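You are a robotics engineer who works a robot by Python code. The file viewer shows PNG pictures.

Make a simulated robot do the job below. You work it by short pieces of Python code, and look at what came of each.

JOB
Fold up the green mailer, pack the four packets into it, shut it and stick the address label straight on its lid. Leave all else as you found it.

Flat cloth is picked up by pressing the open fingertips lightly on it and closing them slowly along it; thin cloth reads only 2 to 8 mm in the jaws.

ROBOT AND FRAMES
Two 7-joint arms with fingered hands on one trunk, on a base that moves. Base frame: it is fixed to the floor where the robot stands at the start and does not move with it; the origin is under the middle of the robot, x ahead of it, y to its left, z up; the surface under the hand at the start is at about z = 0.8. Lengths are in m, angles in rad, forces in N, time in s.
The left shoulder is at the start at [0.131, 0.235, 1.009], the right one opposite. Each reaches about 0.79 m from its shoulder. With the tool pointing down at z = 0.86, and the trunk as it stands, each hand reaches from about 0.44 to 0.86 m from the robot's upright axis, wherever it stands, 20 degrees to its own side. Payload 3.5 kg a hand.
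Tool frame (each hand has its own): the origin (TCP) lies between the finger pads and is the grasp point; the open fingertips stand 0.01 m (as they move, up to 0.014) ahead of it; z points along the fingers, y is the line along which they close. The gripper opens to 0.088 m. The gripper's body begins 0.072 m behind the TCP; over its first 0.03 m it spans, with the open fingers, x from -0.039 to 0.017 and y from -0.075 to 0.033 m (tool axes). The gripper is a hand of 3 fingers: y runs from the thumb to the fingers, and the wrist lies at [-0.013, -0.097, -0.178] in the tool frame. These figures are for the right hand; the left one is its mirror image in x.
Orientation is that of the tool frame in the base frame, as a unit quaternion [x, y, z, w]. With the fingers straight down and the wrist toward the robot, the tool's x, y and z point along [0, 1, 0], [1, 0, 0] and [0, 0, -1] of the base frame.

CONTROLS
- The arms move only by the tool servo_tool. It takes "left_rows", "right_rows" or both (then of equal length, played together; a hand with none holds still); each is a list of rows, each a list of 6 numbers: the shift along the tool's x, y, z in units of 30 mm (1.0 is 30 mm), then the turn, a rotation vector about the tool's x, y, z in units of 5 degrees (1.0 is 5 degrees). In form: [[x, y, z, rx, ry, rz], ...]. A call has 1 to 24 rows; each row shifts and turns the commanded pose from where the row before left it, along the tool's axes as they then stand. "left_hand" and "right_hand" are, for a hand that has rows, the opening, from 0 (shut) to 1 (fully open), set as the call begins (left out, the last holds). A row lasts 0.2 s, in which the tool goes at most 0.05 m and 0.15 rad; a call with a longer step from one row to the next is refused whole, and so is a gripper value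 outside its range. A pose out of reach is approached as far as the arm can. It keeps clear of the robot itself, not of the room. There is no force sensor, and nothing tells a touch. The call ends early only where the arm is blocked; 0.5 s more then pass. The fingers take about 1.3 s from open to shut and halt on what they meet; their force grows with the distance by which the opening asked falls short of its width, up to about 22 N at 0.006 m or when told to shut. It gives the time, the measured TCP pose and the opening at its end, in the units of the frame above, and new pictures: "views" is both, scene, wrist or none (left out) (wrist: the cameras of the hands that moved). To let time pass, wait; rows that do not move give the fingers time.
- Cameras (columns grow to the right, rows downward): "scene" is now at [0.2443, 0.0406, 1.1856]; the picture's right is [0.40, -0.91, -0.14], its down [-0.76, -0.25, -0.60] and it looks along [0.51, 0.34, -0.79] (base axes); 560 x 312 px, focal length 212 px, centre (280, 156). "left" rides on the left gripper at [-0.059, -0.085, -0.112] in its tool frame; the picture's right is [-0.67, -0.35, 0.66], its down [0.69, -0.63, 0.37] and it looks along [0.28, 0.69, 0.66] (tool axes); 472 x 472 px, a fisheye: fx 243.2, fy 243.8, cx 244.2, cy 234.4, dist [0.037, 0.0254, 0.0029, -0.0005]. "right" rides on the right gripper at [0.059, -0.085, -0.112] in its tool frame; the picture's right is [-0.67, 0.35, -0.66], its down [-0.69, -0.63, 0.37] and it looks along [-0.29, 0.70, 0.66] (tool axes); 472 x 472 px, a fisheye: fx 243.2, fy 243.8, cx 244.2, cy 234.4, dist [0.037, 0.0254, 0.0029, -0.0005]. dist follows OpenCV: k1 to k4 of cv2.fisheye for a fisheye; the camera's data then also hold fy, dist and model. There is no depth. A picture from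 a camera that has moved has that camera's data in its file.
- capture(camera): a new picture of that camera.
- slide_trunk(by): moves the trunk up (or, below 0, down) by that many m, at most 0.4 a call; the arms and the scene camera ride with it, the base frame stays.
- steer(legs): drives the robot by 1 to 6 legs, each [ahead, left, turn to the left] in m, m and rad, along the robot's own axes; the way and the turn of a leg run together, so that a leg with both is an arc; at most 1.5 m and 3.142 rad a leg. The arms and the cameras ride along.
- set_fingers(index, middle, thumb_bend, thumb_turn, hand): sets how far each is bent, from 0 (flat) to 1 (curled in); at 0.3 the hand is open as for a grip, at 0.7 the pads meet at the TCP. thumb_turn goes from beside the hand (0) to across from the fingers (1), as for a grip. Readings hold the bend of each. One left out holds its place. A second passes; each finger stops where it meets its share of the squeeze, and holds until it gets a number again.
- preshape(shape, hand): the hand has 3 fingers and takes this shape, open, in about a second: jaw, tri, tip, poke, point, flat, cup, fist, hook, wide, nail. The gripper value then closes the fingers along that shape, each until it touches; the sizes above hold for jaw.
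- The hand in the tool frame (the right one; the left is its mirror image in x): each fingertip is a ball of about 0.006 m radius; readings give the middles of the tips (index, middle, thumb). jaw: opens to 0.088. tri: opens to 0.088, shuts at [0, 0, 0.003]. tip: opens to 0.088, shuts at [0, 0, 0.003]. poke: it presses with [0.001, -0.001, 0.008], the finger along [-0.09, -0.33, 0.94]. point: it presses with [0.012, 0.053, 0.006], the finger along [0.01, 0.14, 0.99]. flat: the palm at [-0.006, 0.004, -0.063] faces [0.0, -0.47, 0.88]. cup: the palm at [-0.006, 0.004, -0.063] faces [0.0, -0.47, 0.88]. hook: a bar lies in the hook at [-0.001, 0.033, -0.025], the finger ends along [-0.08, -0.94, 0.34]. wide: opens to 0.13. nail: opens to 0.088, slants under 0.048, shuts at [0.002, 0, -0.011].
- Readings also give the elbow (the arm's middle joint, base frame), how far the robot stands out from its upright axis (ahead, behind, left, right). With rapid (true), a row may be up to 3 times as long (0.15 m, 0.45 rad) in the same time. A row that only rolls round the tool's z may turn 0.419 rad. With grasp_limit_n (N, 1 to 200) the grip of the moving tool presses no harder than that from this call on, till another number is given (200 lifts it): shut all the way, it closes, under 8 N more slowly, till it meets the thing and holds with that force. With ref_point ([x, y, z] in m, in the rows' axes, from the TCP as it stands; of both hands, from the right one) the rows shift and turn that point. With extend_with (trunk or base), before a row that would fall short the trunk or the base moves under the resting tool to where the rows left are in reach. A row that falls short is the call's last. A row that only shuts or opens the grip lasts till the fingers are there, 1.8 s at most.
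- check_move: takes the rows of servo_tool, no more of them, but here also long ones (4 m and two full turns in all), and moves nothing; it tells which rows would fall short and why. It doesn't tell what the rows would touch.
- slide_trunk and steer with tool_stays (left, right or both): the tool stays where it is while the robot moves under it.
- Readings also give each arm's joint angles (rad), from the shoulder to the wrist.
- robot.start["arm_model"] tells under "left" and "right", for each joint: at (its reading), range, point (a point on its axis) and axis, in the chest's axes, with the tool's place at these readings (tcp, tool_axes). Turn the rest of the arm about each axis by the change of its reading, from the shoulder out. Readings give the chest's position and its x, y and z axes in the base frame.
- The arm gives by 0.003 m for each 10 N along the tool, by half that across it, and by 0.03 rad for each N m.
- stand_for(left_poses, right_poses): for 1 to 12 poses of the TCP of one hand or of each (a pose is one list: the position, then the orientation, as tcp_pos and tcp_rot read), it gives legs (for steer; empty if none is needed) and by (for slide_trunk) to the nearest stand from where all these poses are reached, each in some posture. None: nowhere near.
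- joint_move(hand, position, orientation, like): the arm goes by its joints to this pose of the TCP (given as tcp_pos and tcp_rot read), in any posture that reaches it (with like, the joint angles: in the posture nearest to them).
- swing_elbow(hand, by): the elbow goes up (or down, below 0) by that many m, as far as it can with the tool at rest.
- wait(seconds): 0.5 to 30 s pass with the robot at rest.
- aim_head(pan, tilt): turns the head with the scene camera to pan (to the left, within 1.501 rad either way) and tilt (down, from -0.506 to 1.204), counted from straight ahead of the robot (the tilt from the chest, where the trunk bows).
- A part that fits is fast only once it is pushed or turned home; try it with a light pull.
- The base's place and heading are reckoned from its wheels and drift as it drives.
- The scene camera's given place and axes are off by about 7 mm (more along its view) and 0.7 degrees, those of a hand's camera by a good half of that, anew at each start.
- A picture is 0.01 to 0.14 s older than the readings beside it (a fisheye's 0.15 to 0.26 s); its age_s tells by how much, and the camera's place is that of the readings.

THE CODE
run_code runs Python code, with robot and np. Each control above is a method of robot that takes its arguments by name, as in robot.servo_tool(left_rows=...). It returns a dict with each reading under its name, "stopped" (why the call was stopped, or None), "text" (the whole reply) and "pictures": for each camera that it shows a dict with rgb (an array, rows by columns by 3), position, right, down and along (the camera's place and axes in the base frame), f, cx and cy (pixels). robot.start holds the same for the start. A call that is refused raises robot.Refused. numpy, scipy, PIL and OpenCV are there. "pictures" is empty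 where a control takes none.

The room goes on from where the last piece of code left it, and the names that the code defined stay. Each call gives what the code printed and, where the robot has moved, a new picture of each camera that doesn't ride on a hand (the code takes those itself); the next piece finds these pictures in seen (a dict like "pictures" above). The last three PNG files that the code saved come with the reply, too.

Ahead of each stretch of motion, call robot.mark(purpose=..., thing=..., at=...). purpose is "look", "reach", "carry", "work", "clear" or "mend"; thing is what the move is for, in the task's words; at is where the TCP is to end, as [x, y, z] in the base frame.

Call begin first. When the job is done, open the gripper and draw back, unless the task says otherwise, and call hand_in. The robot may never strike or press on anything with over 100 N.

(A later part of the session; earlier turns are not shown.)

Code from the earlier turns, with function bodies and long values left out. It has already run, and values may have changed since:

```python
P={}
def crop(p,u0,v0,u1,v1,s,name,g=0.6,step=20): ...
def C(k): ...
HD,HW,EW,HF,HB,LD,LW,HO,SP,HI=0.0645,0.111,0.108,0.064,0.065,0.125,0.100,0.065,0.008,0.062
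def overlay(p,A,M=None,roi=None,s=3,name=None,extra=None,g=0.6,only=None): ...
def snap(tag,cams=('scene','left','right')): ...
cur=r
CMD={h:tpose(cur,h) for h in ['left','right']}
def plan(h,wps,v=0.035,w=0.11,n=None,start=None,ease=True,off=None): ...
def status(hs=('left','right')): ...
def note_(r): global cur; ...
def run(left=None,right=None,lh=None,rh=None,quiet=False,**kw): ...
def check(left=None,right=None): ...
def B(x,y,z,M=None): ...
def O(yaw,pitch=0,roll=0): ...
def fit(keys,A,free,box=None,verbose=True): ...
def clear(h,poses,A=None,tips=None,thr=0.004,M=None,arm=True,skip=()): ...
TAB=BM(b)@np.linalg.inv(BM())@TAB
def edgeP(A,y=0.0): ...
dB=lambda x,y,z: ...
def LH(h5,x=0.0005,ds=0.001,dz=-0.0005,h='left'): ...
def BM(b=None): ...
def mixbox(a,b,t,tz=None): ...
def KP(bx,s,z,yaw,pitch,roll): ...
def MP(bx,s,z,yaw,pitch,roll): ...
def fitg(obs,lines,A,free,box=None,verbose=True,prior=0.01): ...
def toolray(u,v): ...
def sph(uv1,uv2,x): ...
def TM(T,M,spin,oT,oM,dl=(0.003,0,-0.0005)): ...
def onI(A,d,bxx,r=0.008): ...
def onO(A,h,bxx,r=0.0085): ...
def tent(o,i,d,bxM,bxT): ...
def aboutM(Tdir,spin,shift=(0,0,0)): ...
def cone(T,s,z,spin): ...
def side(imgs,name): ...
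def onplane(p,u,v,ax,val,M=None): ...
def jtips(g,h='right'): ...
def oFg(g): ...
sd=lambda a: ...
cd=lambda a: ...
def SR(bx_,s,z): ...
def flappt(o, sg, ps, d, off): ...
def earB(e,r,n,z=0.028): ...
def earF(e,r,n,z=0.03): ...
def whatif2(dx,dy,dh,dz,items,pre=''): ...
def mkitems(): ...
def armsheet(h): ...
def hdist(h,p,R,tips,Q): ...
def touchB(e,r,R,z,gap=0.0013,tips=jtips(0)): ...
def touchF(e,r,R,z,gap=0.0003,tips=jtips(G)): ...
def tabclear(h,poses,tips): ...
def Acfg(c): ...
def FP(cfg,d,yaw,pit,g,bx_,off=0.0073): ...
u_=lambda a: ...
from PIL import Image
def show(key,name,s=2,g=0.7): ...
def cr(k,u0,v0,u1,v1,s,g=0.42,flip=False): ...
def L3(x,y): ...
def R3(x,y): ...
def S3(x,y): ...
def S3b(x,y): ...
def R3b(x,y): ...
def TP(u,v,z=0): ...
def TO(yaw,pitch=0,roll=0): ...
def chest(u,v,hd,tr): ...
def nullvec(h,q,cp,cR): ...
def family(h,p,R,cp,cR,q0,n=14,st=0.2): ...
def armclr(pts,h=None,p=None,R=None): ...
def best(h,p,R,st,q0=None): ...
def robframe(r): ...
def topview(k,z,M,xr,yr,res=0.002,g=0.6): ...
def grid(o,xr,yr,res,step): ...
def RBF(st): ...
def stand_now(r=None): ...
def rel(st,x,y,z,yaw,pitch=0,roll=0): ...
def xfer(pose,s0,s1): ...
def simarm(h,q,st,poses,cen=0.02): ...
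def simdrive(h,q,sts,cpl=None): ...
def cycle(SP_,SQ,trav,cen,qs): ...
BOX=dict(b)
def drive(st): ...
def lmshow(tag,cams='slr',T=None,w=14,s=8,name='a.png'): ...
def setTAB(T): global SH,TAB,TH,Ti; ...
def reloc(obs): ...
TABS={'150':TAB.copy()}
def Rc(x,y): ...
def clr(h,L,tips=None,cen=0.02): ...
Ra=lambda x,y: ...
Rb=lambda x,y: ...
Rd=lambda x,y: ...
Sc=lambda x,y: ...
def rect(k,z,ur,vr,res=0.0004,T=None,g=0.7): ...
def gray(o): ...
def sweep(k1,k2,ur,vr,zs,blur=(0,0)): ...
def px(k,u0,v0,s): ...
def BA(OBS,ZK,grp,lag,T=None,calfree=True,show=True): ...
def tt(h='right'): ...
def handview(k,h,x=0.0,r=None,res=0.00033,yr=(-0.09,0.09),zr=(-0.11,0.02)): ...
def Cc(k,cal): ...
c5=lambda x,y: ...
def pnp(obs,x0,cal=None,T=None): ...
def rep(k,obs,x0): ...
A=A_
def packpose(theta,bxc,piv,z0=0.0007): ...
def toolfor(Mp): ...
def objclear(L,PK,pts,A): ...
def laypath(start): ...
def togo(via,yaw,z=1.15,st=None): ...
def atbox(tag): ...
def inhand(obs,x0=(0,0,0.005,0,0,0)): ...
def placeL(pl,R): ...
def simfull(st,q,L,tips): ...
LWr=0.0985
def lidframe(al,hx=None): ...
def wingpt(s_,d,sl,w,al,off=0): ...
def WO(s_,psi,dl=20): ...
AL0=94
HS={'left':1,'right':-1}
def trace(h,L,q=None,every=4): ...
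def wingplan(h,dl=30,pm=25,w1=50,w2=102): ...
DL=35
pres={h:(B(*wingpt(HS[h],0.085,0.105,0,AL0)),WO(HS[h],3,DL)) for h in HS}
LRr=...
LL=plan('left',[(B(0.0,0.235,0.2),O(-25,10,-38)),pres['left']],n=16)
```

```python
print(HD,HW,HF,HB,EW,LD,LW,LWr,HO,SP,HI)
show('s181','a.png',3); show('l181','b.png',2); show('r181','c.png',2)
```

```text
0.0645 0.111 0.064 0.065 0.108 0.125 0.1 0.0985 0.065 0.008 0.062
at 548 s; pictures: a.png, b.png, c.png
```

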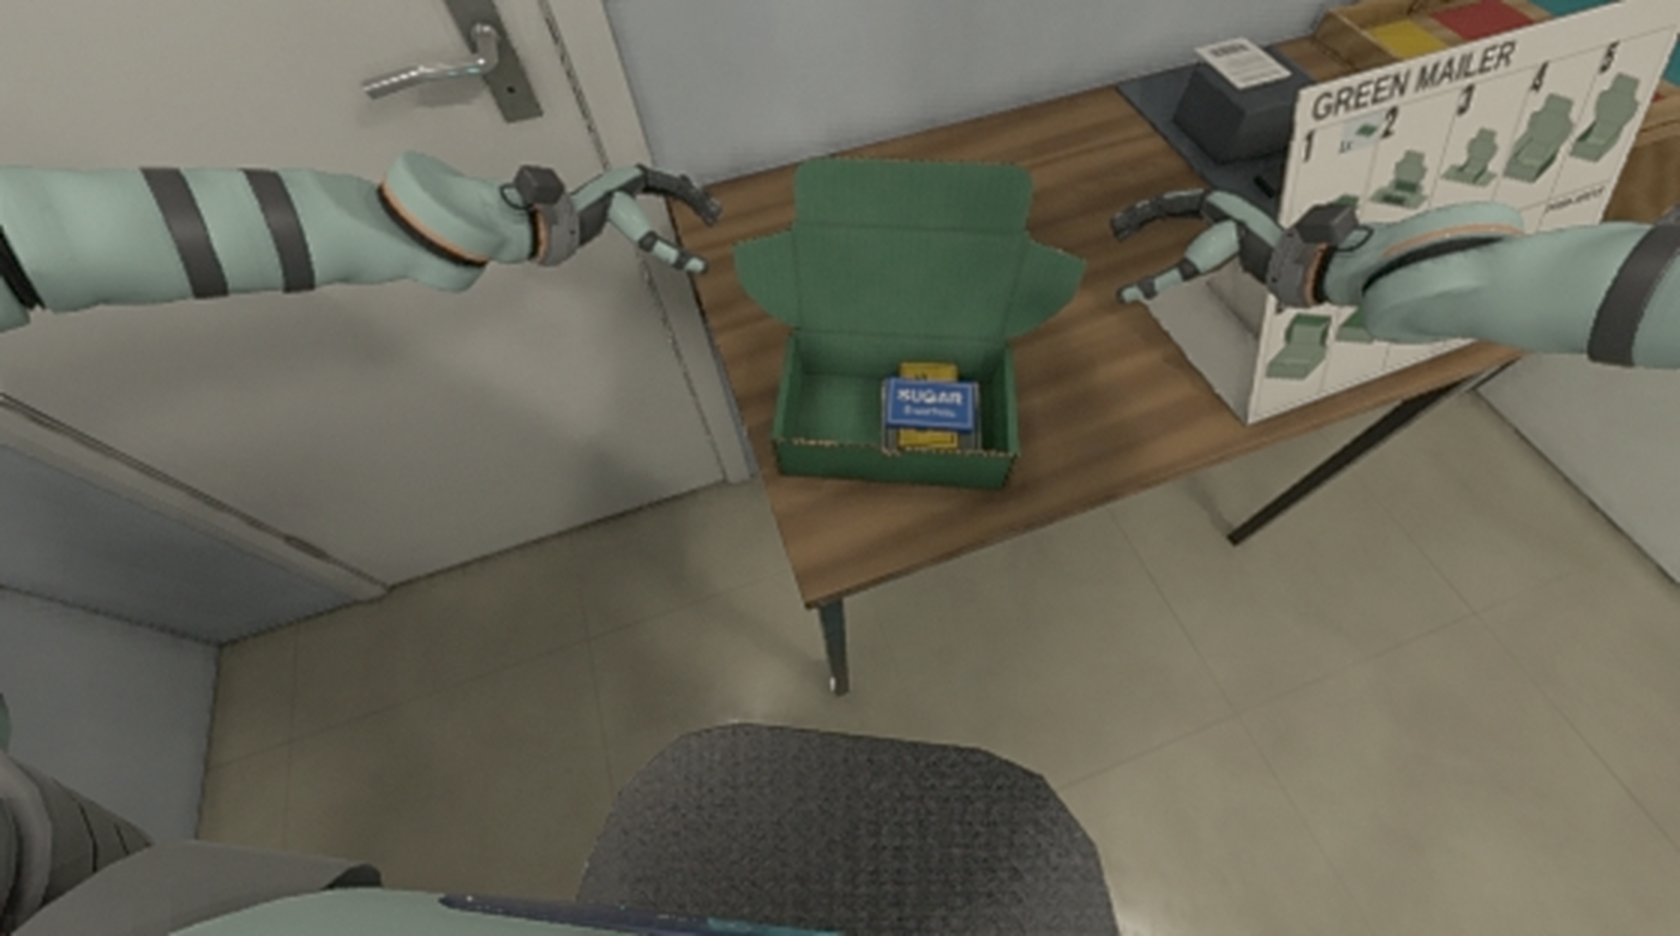

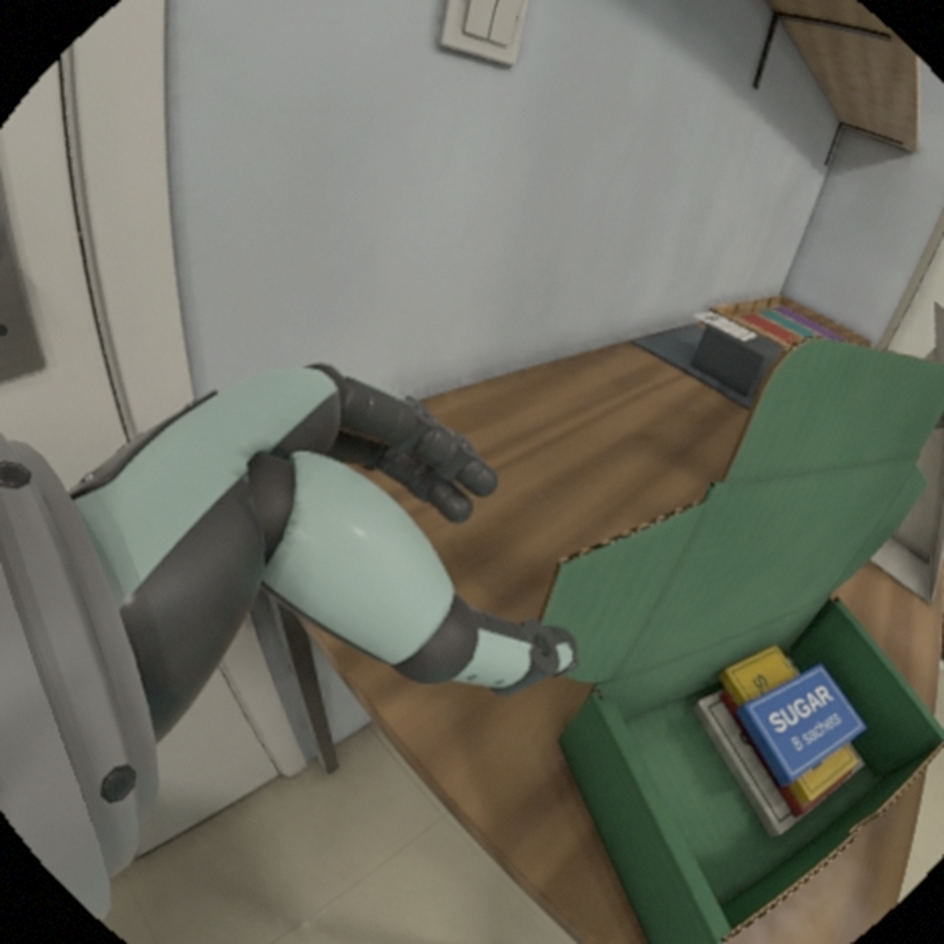

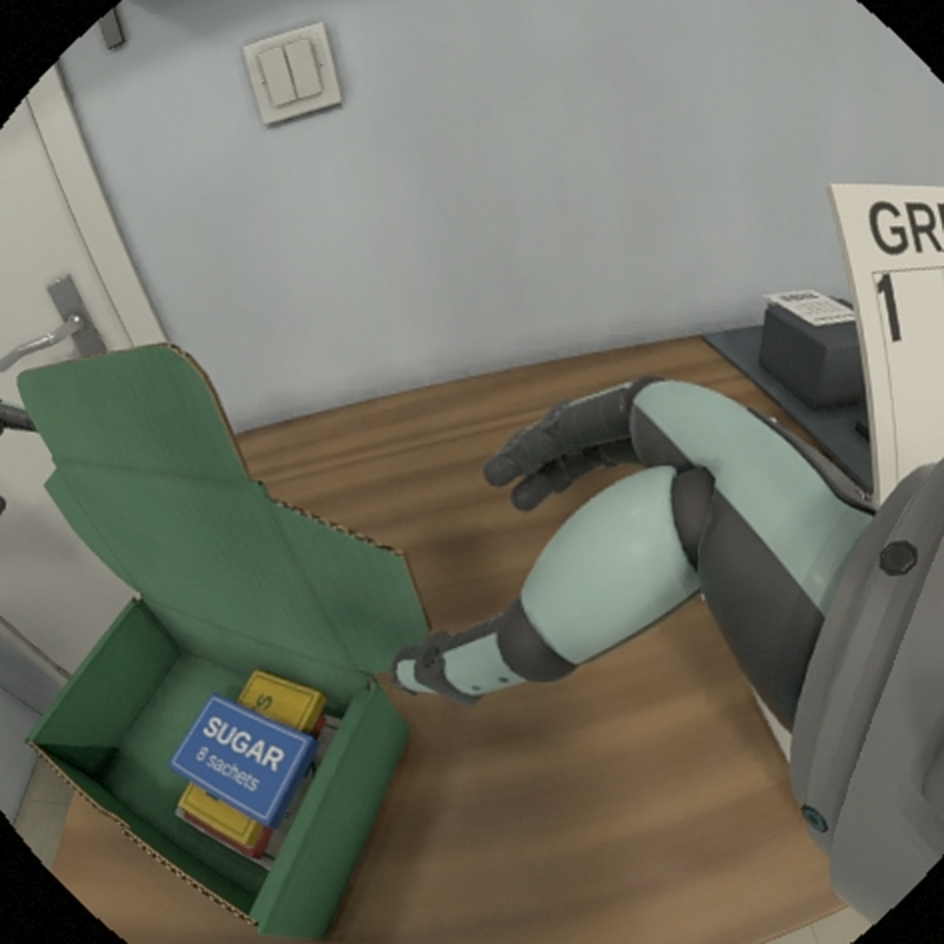

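```python
WP={h:wingplan(h,dl=35,pm=22,w1=50,w2=102) for h in HS}
for h in HS:
    pre,grip,ph1,ph2,ph3=WP[h]
    L=plan(h,[grip]+ph1+ph2+ph3,v=0.02,w=0.1)
    print(h,len(L))
    check(**{h:L})
    check(**{h:plan(h,[grip],v=0.015)})
    print(cur[h+'_joint angles'])
print(robot.start['arm_model']['left'])
```

```text
left 16
left every row is in reach
left fingertips at the last pose, as now bent (base frame): [[0.406, 0.55, 0.9], [0.408, 0.558, 0.888], [0.343, 0.567, 0.896]]
left every row is in reach
left fingertips at the last pose, as now bent (base frame): [[0.524, 0.565, 0.951], [0.526, 0.573, 0.94], [0.462, 0.582, 0.948]]
[1.407, 1.295, -1.63, 1.756, -0.209, 0.031, 2.939]
right 16
right every row is in reach
right fingertips at the last pose, as now bent (base frame): [[0.372, 0.357, 0.9], [0.371, 0.349, 0.889], [0.295, 0.371, 0.896]]
right every row is in reach
right fingertips at the last pose, as now bent (base frame): [[0.474, 0.295, 0.952], [0.473, 0.287, 0.94], [0.396, 0.309, 0.948]]
[1.546, 1.309, -1.845, 1.726, 0.899, 0.154, 1.819]
{'at': [1.57202, 1.82108, -0.26965, 2.35253, 2.58239, -2.08846, 1.80764], 'range': [[-1.15192, 2.96706], [-0.40143, 2.56563], [-2.56563, 2.56563], [0.03491, 2.51327], [-2.86234, 2.86234], [-2.86234, 2.86234], [-3.00197, 3.00197]], 'point': [[0.0359, 0.1724, 0.0004], [0.0558, 0.2339, 0.0195], [0.0601, 0.3201, 0.0463], [0.0779, 0.5126, 0.1352], [0.0981, 0.4452, 0.2004], [0.1275, 0.2735, 0.2865], [0.1732, 0.2735, 0.2559]], 'axis': [[0.0013, -0.9552, -0.296], [-0.0047, -0.296, 0.9552], [-0.0483, -0.954, -0.2959], [0.964, 0.033, -0.264], [-0.1516, 0.8836, -0.443], [-0.8838, 0.2032, -0.4214], [-0.8311, -0.0006, 0.5561]], 'slides': [False, False, False, False, False, False, False], 'tcp': [0.2775, 0.2609, 0.1505], 'tool_axes': [[-0.0003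, 1.0, 0.0007], [0.9443, 0.0, 0.3291], [0.3291, 0.0007, -0.9443]]}
at 548 s; pictures: scene
```

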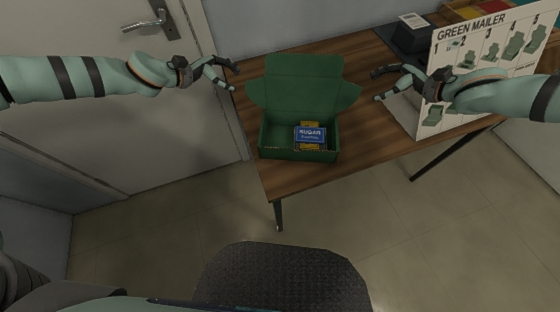

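```python
for h in HS:
    pre,grip,ph1,ph2,ph3=WP[h]
    L=plan(h,[grip]+ph1+ph2+ph3,v=0.01,w=0.05)
    print(h,len(L)); trace(h,L,every=2)
```

```text
left 31
    ([1.4, 1.3, -1.6, 1.7, 0.0, 0.0, 2.7], np.float64(0.0), [-0.23, 0.48, 0.39])
    ([1.4, 1.2, -1.6, 1.7, 0.3, 0.0, 2.4], np.float64(0.0), [-0.22, 0.47, 0.38])
    ([1.4, 1.2, -1.6, 1.7, 0.4, 0.0, 2.3], np.float64(0.0), [-0.22, 0.46, 0.37])
    ([1.2, 1.2, -1.4, 1.8, 0.6, -0.2, 2.2], np.float64(0.0), [-0.23, 0.47, 0.35])
    ([1.0, 1.2, -1.2, 1.9, 0.6, -0.4, 2.2], np.float64(0.0), [-0.25, 0.48, 0.31])
    ([0.8, 1.1, -0.9, 2.0, 0.6, -0.7, 2.2], np.float64(0.0), [-0.26, 0.48, 0.28])
    ([0.7, 1.0, -0.8, 2.0, 0.6, -0.9, 2.3], np.float64(0.0), [-0.28, 0.47, 0.23])
    ([0.6, 1.0, -0.7, 2.1, 0.6, -0.9, 2.2], np.float64(0.0), [-0.29, 0.46, 0.22])
    ([0.6, 1.0, -0.7, 2.1, 0.7, -0.8, 2.0], np.float64(0.0), [-0.29, 0.47, 0.22])
    ([0.7, 1.0, -0.7, 2.0, 0.9, -0.7, 1.8], np.float64(0.0), [-0.28, 0.47, 0.23])
    ([0.7, 1.0, -0.8, 2.0, 1.0, -0.6, 1.6], np.float64(0.0), [-0.27, 0.47, 0.24])
    ([0.7, 1.0, -0.8, 2.0, 1.1, -0.6, 1.6], np.float64(0.0), [-0.28, 0.47, 0.25])
    ([0.7, 1.0, -0.8, 2.0, 1.0, -0.6, 1.6], np.float64(0.0), [-0.29, 0.48, 0.23])
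    ([0.6, 1.0, -0.7, 2.1, 1.0, -0.6, 1.6], np.float64(0.0), [-0.3, 0.48, 0.22])
    ([0.5, 1.0, -0.7, 2.1, 0.9, -0.6, 1.6], np.float64(0.0), [-0.32, 0.48, 0.21])
    ([0.5, 1.0, -0.7, 2.1, 0.9, -0.6, 1.5], np.float64(0.0), [-0.32, 0.47, 0.2])
    ([0.5, 1.0, -0.7, 2.1, 0.9, -0.6, 1.5], np.float64(0.0), [-0.32, 0.47, 0.2])
right 31
    ([1.5, 1.3, -1.8, 1.7, 0.9, 0.2, 1.8], np.float64(0.0), [-0.23, -0.45, 0.41])
    ([1.5, 1.2, -1.8, 1.7, 0.9, 0.1, 1.8], np.float64(0.0), [-0.23, -0.45, 0.39])
    ([1.4, 1.2, -1.7, 1.7, 0.9, 0.1, 1.8], np.float64(0.0), [-0.22, -0.44, 0.39])
    ([1.2, 1.2, -1.4, 1.8, 1.0, -0.2, 1.7], np.float64(0.0), [-0.24, -0.46, 0.34])
    ([0.9, 1.2, -1.0, 1.9, 0.9, -0.4, 1.9], np.float64(0.0), [-0.27, -0.47, 0.29])
    ([0.7, 1.1, -0.8, 2.0, 0.7, -0.7, 2.0], np.float64(0.0), [-0.28, -0.47, 0.26])
    ([0.6, 1.0, -0.7, 2.0, 0.7, -0.9, 2.1], np.float64(0.0), [-0.29, -0.45, 0.22])
    ([0.6, 0.9, -0.6, 2.1, 0.7, -0.9, 2.1], np.float64(0.0), [-0.31, -0.45, 0.21])
    ([0.6, 1.0, -0.6, 2.1, 0.8, -0.8, 1.9], np.float64(0.0), [-0.3, -0.45, 0.21])
    ([0.6, 1.0, -0.6, 2.0, 0.9, -0.7, 1.7], np.float64(0.0), [-0.3, -0.46, 0.23])
    ([0.7, 1.0, -0.7, 2.0, 1.1, -0.6, 1.5], np.float64(0.0), [-0.29, -0.46, 0.24])
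    ([0.7, 1.1, -0.8, 2.0, 1.2, -0.6, 1.5], np.float64(0.0), [-0.29, -0.46, 0.25])
    ([0.6, 1.1, -0.7, 2.0, 1.1, -0.6, 1.5], np.float64(0.0), [-0.3, -0.47, 0.24])
    ([0.5, 1.0, -0.7, 2.0, 1.0, -0.6, 1.5], np.float64(0.0), [-0.31, -0.47, 0.23])
    ([0.5, 1.0, -0.7, 2.1, 1.0, -0.6, 1.5], np.float64(0.0), [-0.33, -0.47, 0.21])
    ([0.5, 1.0, -0.7, 2.0, 1.0, -0.5, 1.5], np.float64(0.0), [-0.33, -0.47, 0.21])
    ([0.5, 1.0, -0.7, 2.0, 1.0, -0.5, 1.5], np.float64(0.0), [-0.33, -0.47, 0.21])
at 548 s; pictures: none, as the robot has not moved
```

```python
robot.mark(purpose='reach',thing='the lid wings of the green mailer',at=WP['right'][1][0].round(3).tolist())
Ls={h:plan(h,[WP[h][1]],v=0.018,n=5) for h in HS}
run(Ls['left'],Ls['right'],lh=0.3,rh=0.3)
print(cur['left_joint angles'],cur['right_joint angles'])
snap('182')
overlay(C('s182'),A,roi=(200,30,420,180),s=6,name='a.png'); overlay(C('l182'),A,roi=(140,100,472,472),s=3,name='b.png'); overlay(C('r182'),A,roi=(0,100,332,472),s=3,name='c.png')
```

```text
left tcp(box) [ 72.8 141.7 147.9] err mm [-1.8 -2.2  0.4] deg [0.1 0.3 0.2] w 0.0256 bend [0.59, 0.58, 0.58, 1.0] 
   tips(box) [[91.8, 136.9, 150.0], [92.2, 143.6, 137.9], [52.4, 139.5, 146.9]]
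right tcp(box) [  73.2 -143.5  147.1] err mm [-1.4  0.4 -0.4] deg [-0.1  0.1 -0.1] w 0.0279 bend [0.59, 0.58, 0.57, 1.0] 
   tips(box) [[91.1, -138.3, 148.5], [92.6, -145.8, 138.0], [54.8, -141.8, 145.3]]
[1.382, 1.185, -1.623, 1.726, -0.195, -0.014, 2.918] [1.431, 1.216, -1.716, 1.705, 0.932, 0.084, 1.756]
at 550 s; pictures: scene, a.png, b.png, c.png
```

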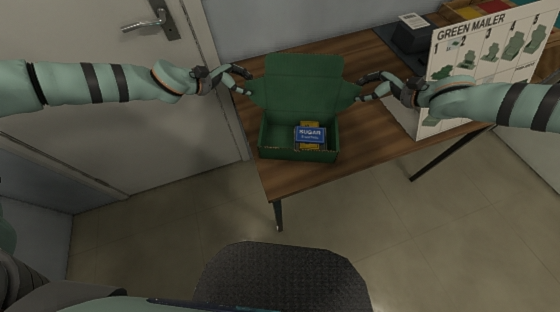

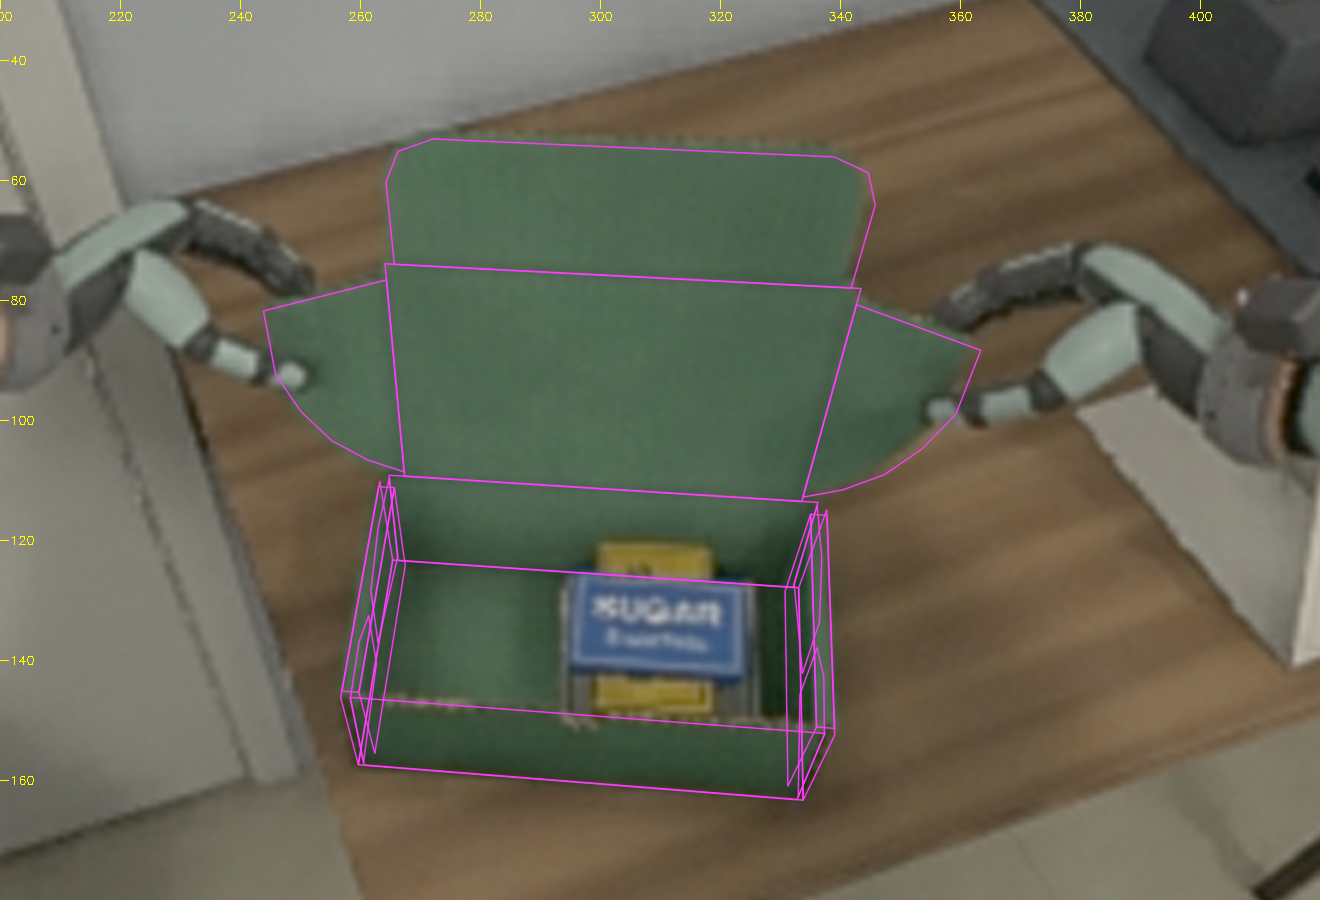

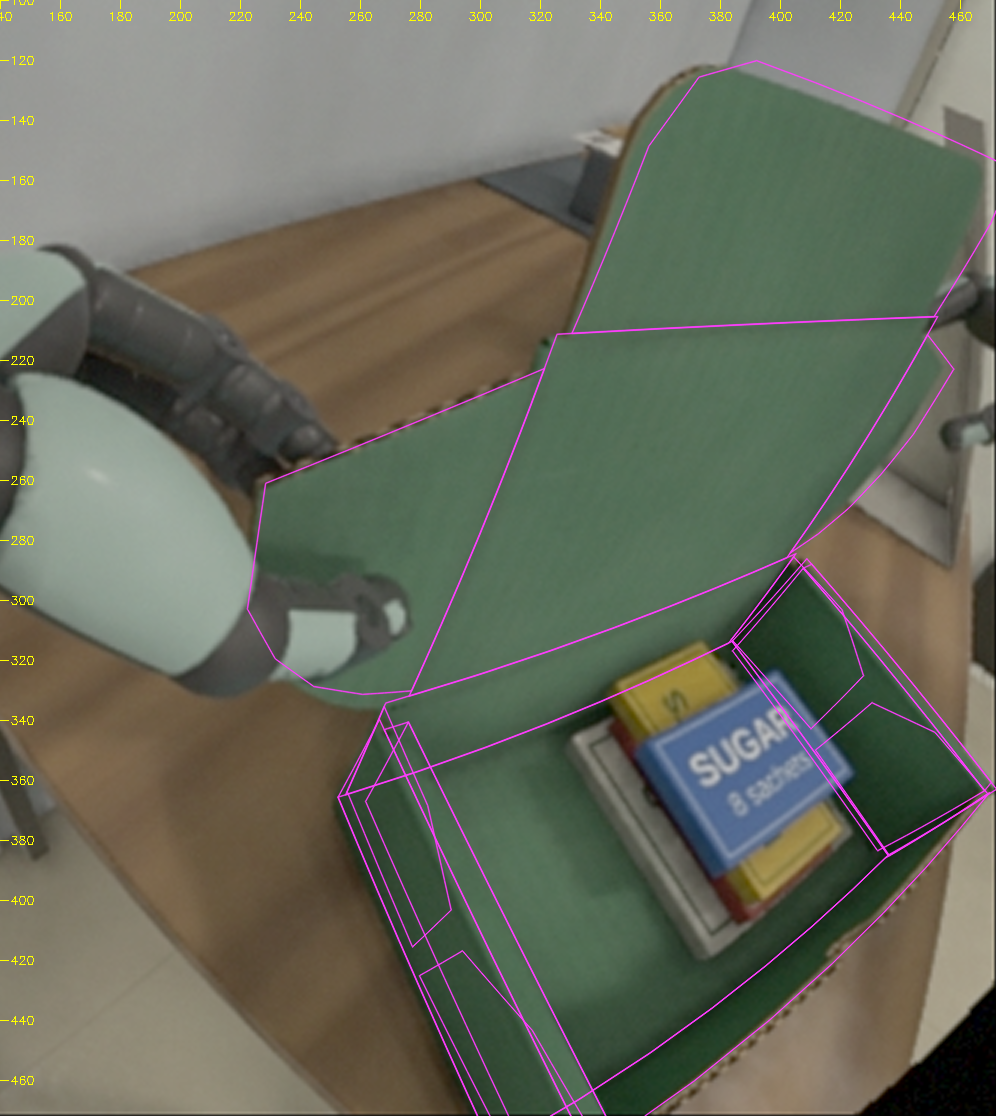

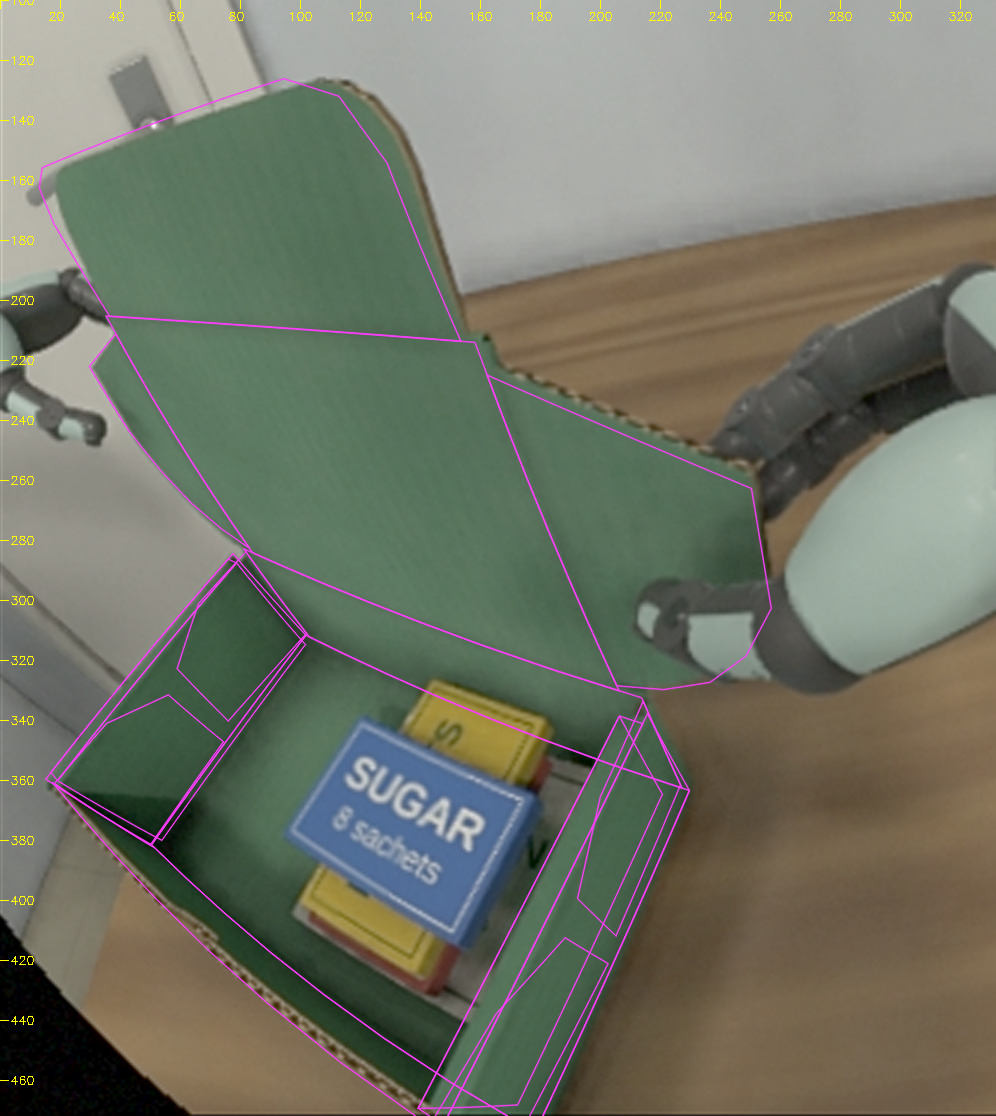

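```python
robot.mark(purpose='work',thing='the lid wings of the green mailer',at=WP['right'][2][-1][0].round(3).tolist())
run([CMD['left']],[CMD['right']],lh=0.0,rh=0.0,grasp_limit_n=10)
ok=all(0.0003<cur[h+'_gripper_width']<0.006 for h in HS)
print(ok,[cur[h+'_gripper_width'] for h in HS])
if ok:
    Ls={h:plan(h,WP[h][2],n=8) for h in HS}
    run(Ls['left']+Ls['left'][-1:],Ls['right']+Ls['right'][-1:])
    print(cur['left_joint angles'],cur['right_joint angles'])
snap('183')
A1=dict(A,wL=50,wR=50) if ok else A
overlay(C('s183'),A1,roi=(200,30,420,180),s=6,name='a.png'); overlay(C('l183'),A1,roi=(100,60,472,472),s=2.6,name='b.png'); overlay(C('r183'),A1,roi=(0,60,372,472),s=2.6,name='c.png')
```

```text
left tcp(box) [ 73.2 141.9 147.9] err mm [-1.4 -2.1  0.4] deg [0.1 0.3 0.2] w 0.0 bend [0.7, 0.7, 0.7, 1.0] 
   tips(box) [[78.0, 137.3, 148.8], [76.7, 144.0, 138.8], [65.9, 140.2, 146.9]]
right tcp(box) [  73.6 -143.6  146.9] err mm [-1.   0.4 -0.6] deg [-0.1  0.1 -0.1] w 0.0 bend [0.71, 0.71, 0.69, 1.0] 
   tips(box) [[77.4, -138.5, 149.4], [77.4, -147.3, 136.9], [66.2, -142.5, 145.9]]
False [0.0, 0.0]
at 552 s; pictures: scene, a.png, b.png, c.png
```

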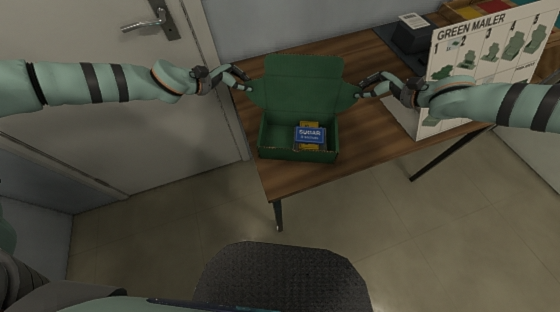

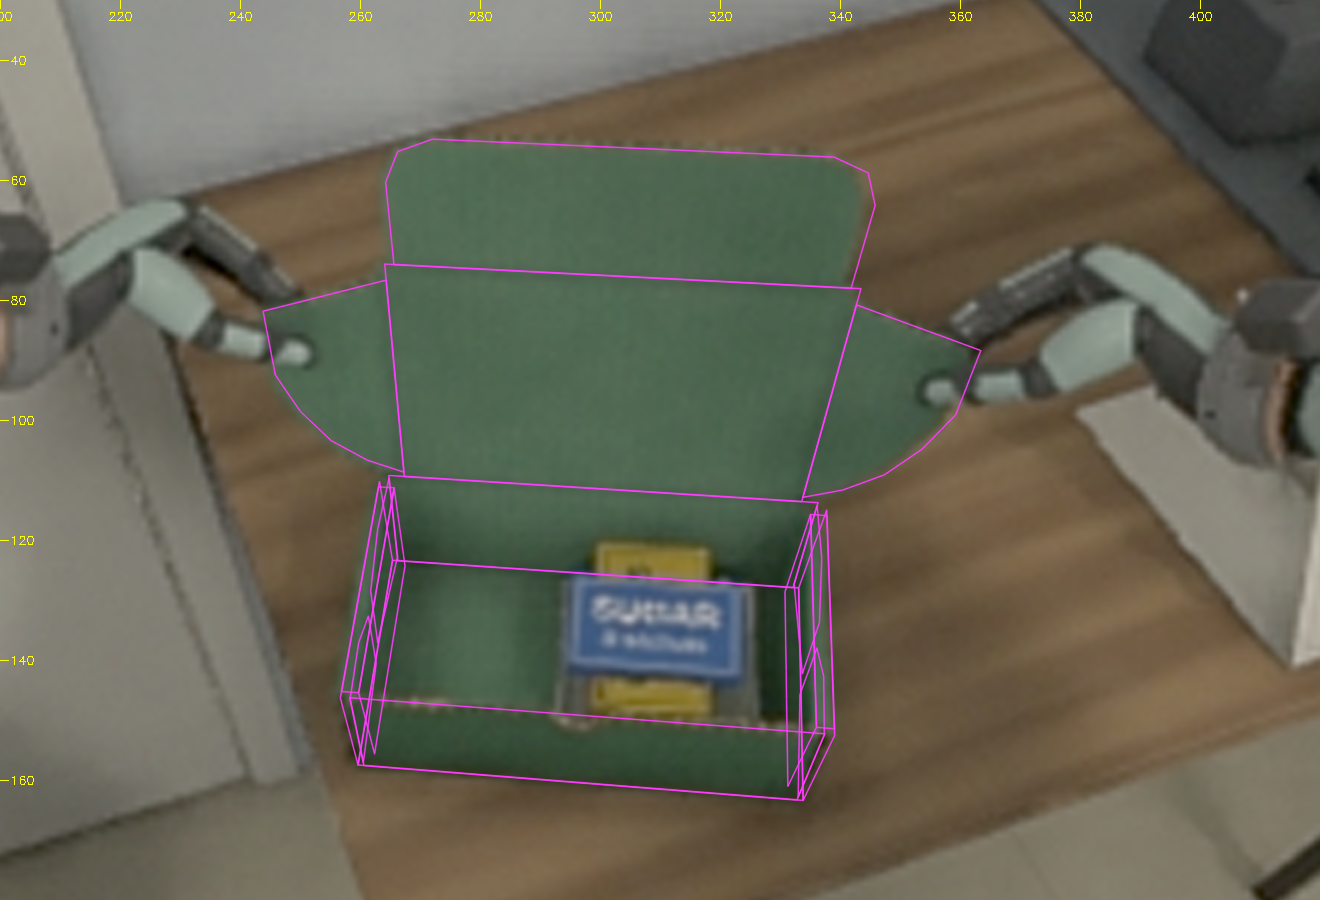

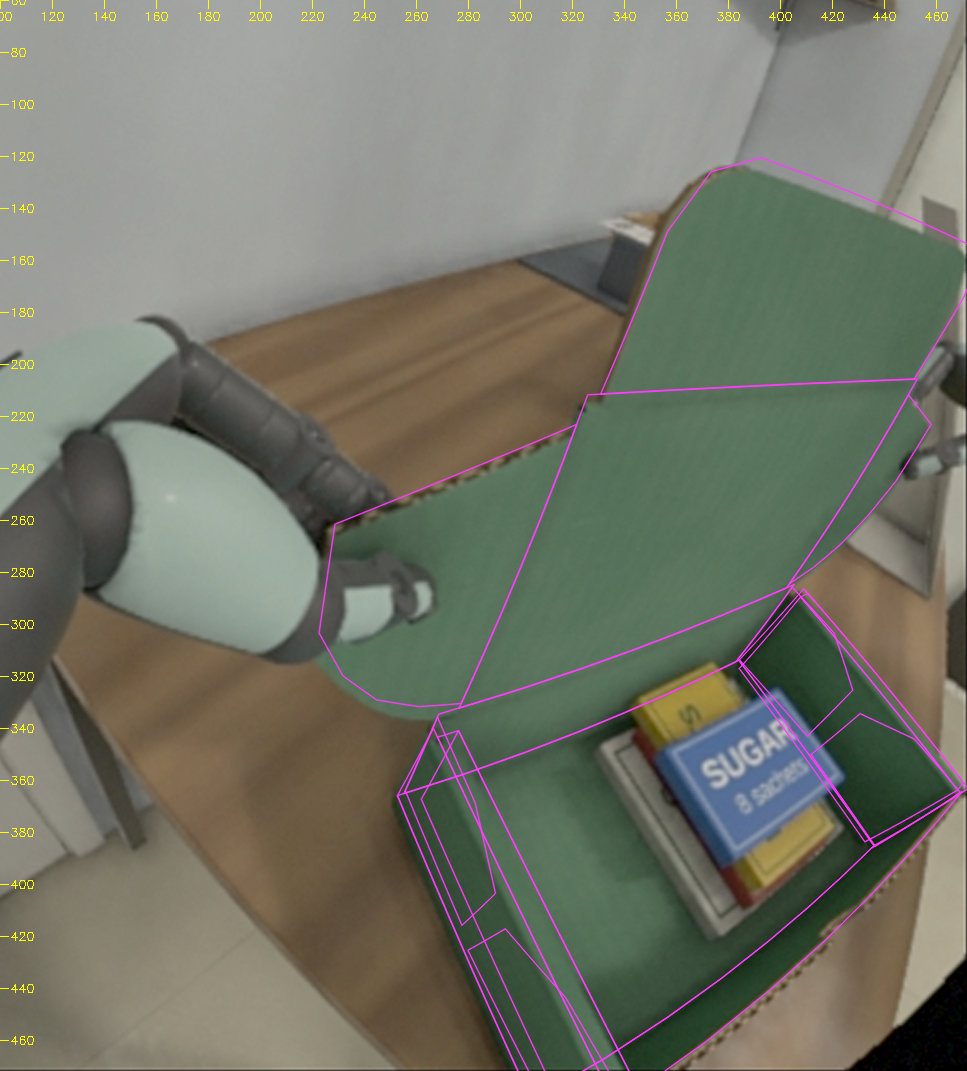

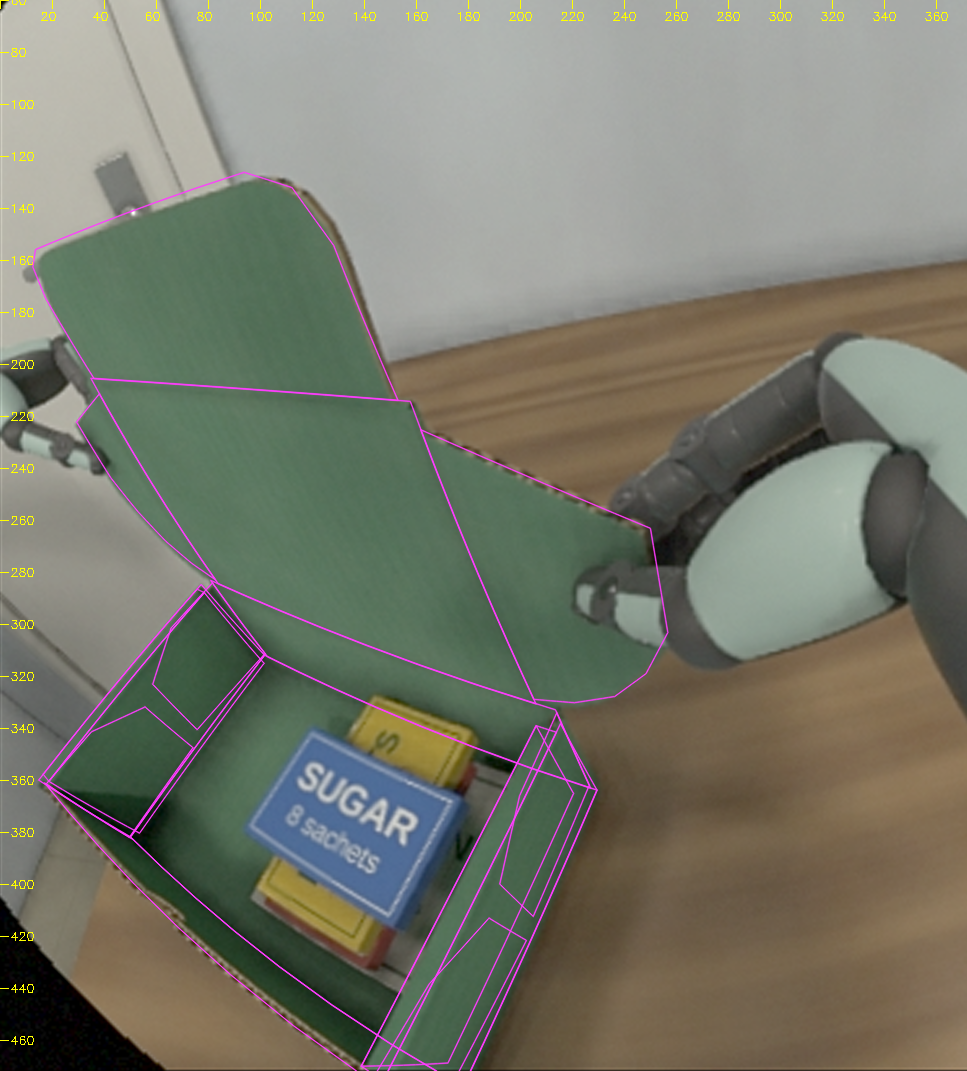

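```python
Ls={h:plan(h,WP[h][2],n=8) for h in HS}
run(Ls['left']+Ls['left'][-1:],Ls['right']+Ls['right'][-1:])
print(cur['left_joint angles'],cur['right_joint angles'])
snap('184')
A1=dict(A,wL=50,wR=50)
overlay(C('s184'),A1,roi=(200,30,420,180),s=6,name='a.png'); overlay(C('l184'),A1,roi=(100,60,472,472),s=2.6,name='b.png'); overlay(C('r184'),A1,roi=(0,60,372,472),s=2.6,name='c.png')
```

```text
left tcp(box) [ 40.1 129.9 150.1] err mm [-0.8  1.5  0.3] deg [ 0.4 -0.2  0.2] w 0.0001 bend [0.7, 0.7, 0.69, 1.0] 
   tips(box) [[46.4, 126.4, 151.4], [44.3, 133.2, 140.5], [36.2, 127.1, 147.2]]
right tcp(box) [  40.1 -131.8  149.2] err mm [-0.7 -3.4 -0.6] deg [ 0.  -0.2 -0.3] w 0.0 bend [0.7, 0.71, 0.69, 1.0] 
   tips(box) [[47.8, -129.3, 151.3], [40.1, -135.4, 139.5], [33.3, -125.2, 149.1]]
[1.237, 1.194, -1.468, 2.091, 0.278, -0.831, 2.958] [0.686, 1.058, -0.773, 2.072, 0.581, -0.866, 2.306]
at 554 s; pictures: scene, a.png, b.png, c.png
```

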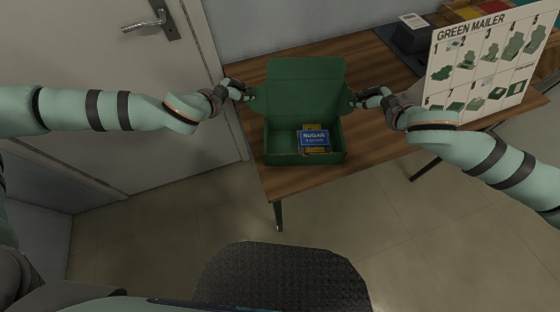

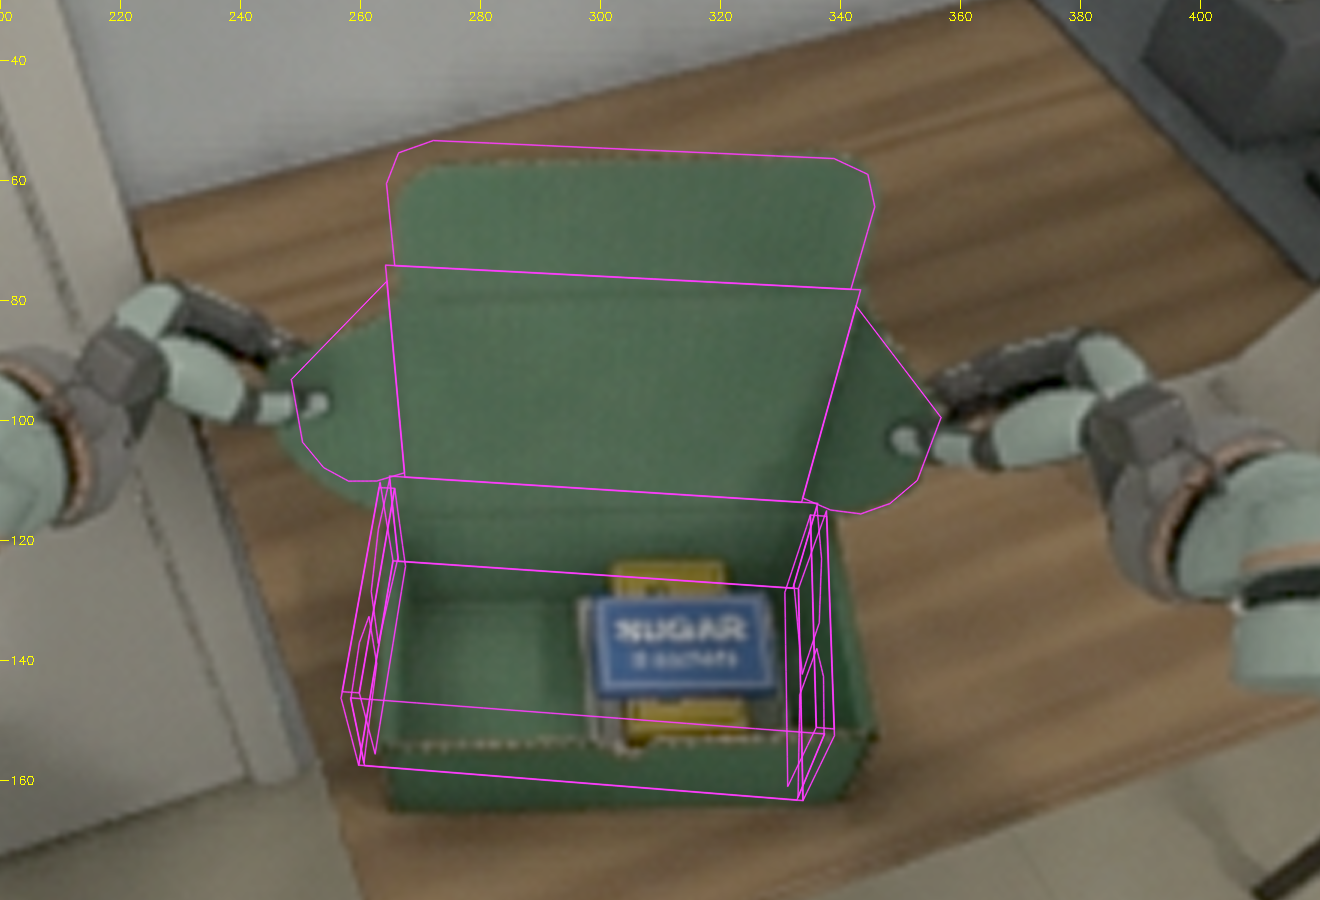

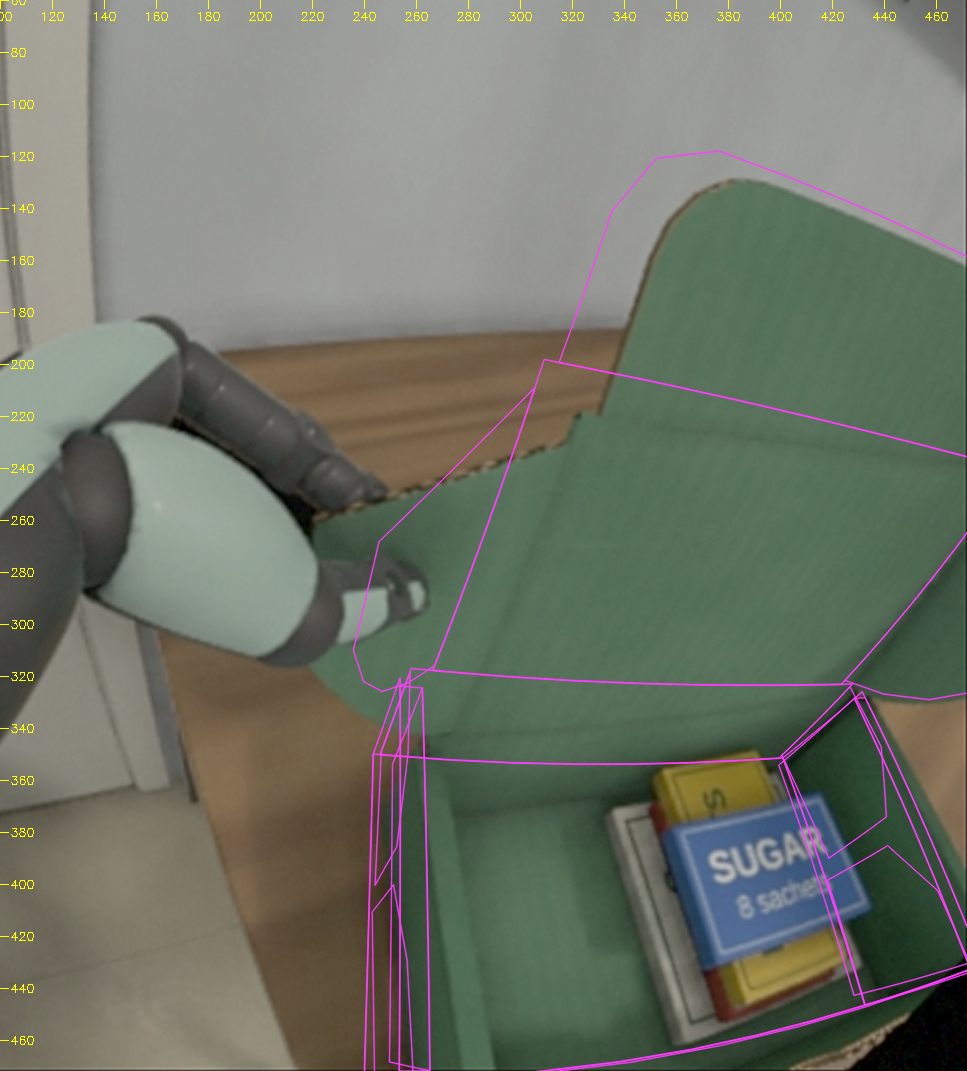

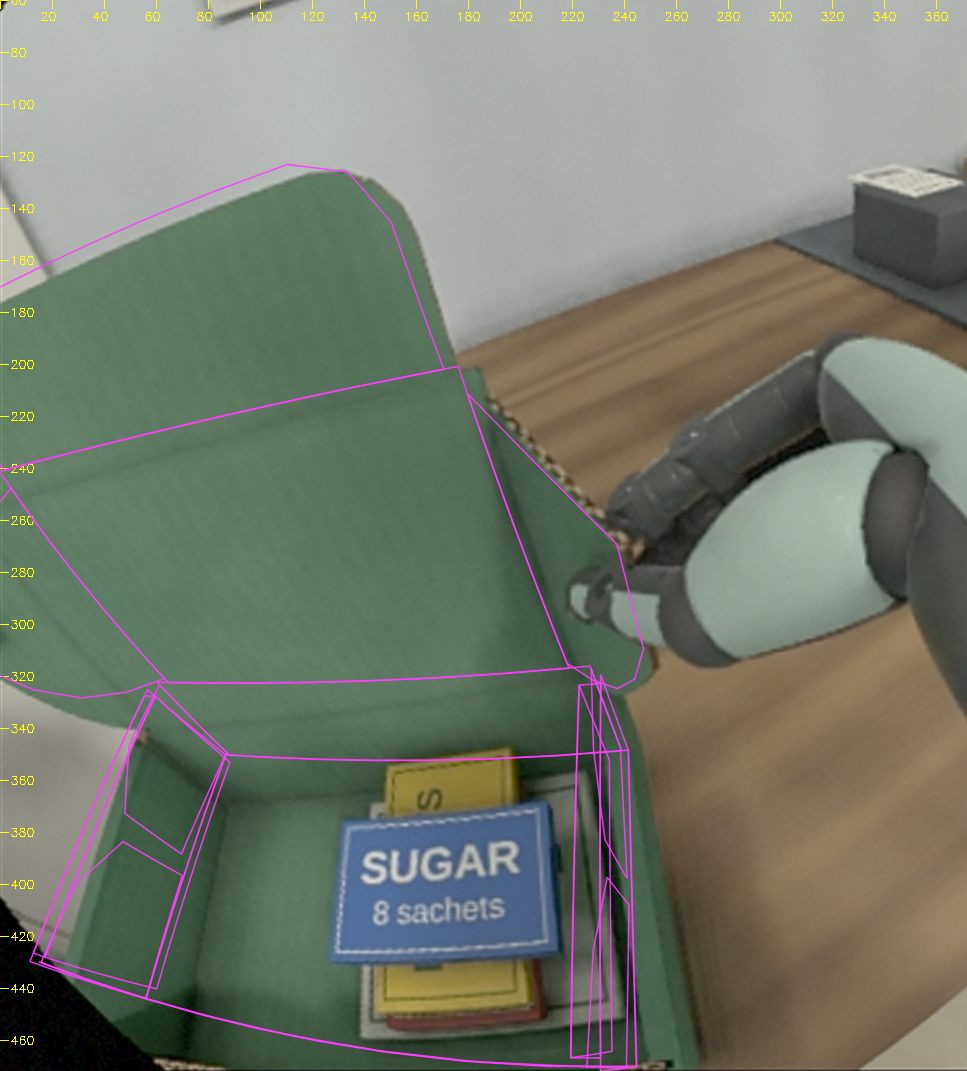

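```python
bx_,A2=fit(['s184','l184','r184'],dict(A,wL=20,wR=50),['x','y','h','wL','wR','lid','flap'],box=dict(BOX,x=BOX['x']-0.012,h=BOX['h']+5))
M2=BM(bx_)
overlay(C('l184'),A2,M=M2,roi=(100,60,472,472),s=2.6,name='a.png')
o1=crop(P['l184'],210,290,320,400,6,None,g=0.5); o2=crop(P['r184'],10,290,120,400,6,None,g=0.5); o3=crop(P['r184'],190,280,300,390,6,None,g=0.5); o4=crop(P['l184'],370,280,472,390,6,None,g=0.5)
Image.fromarray(np.hstack([o1,o2])).save('b.png'); Image.fromarray(np.hstack([o3,o4])).save('c.png')
```

```text
{'x': 0.379, 'y': 0.4437, 'h': -5.3, 'wL': 12.5, 'wR': 62.2, 'lid': -0.8, 'flap': 7.4} sens [5.45 6.83 7.74 1.28 1.37 8.11 2.13]
at 554 s; pictures: a.png, b.png, c.png
```

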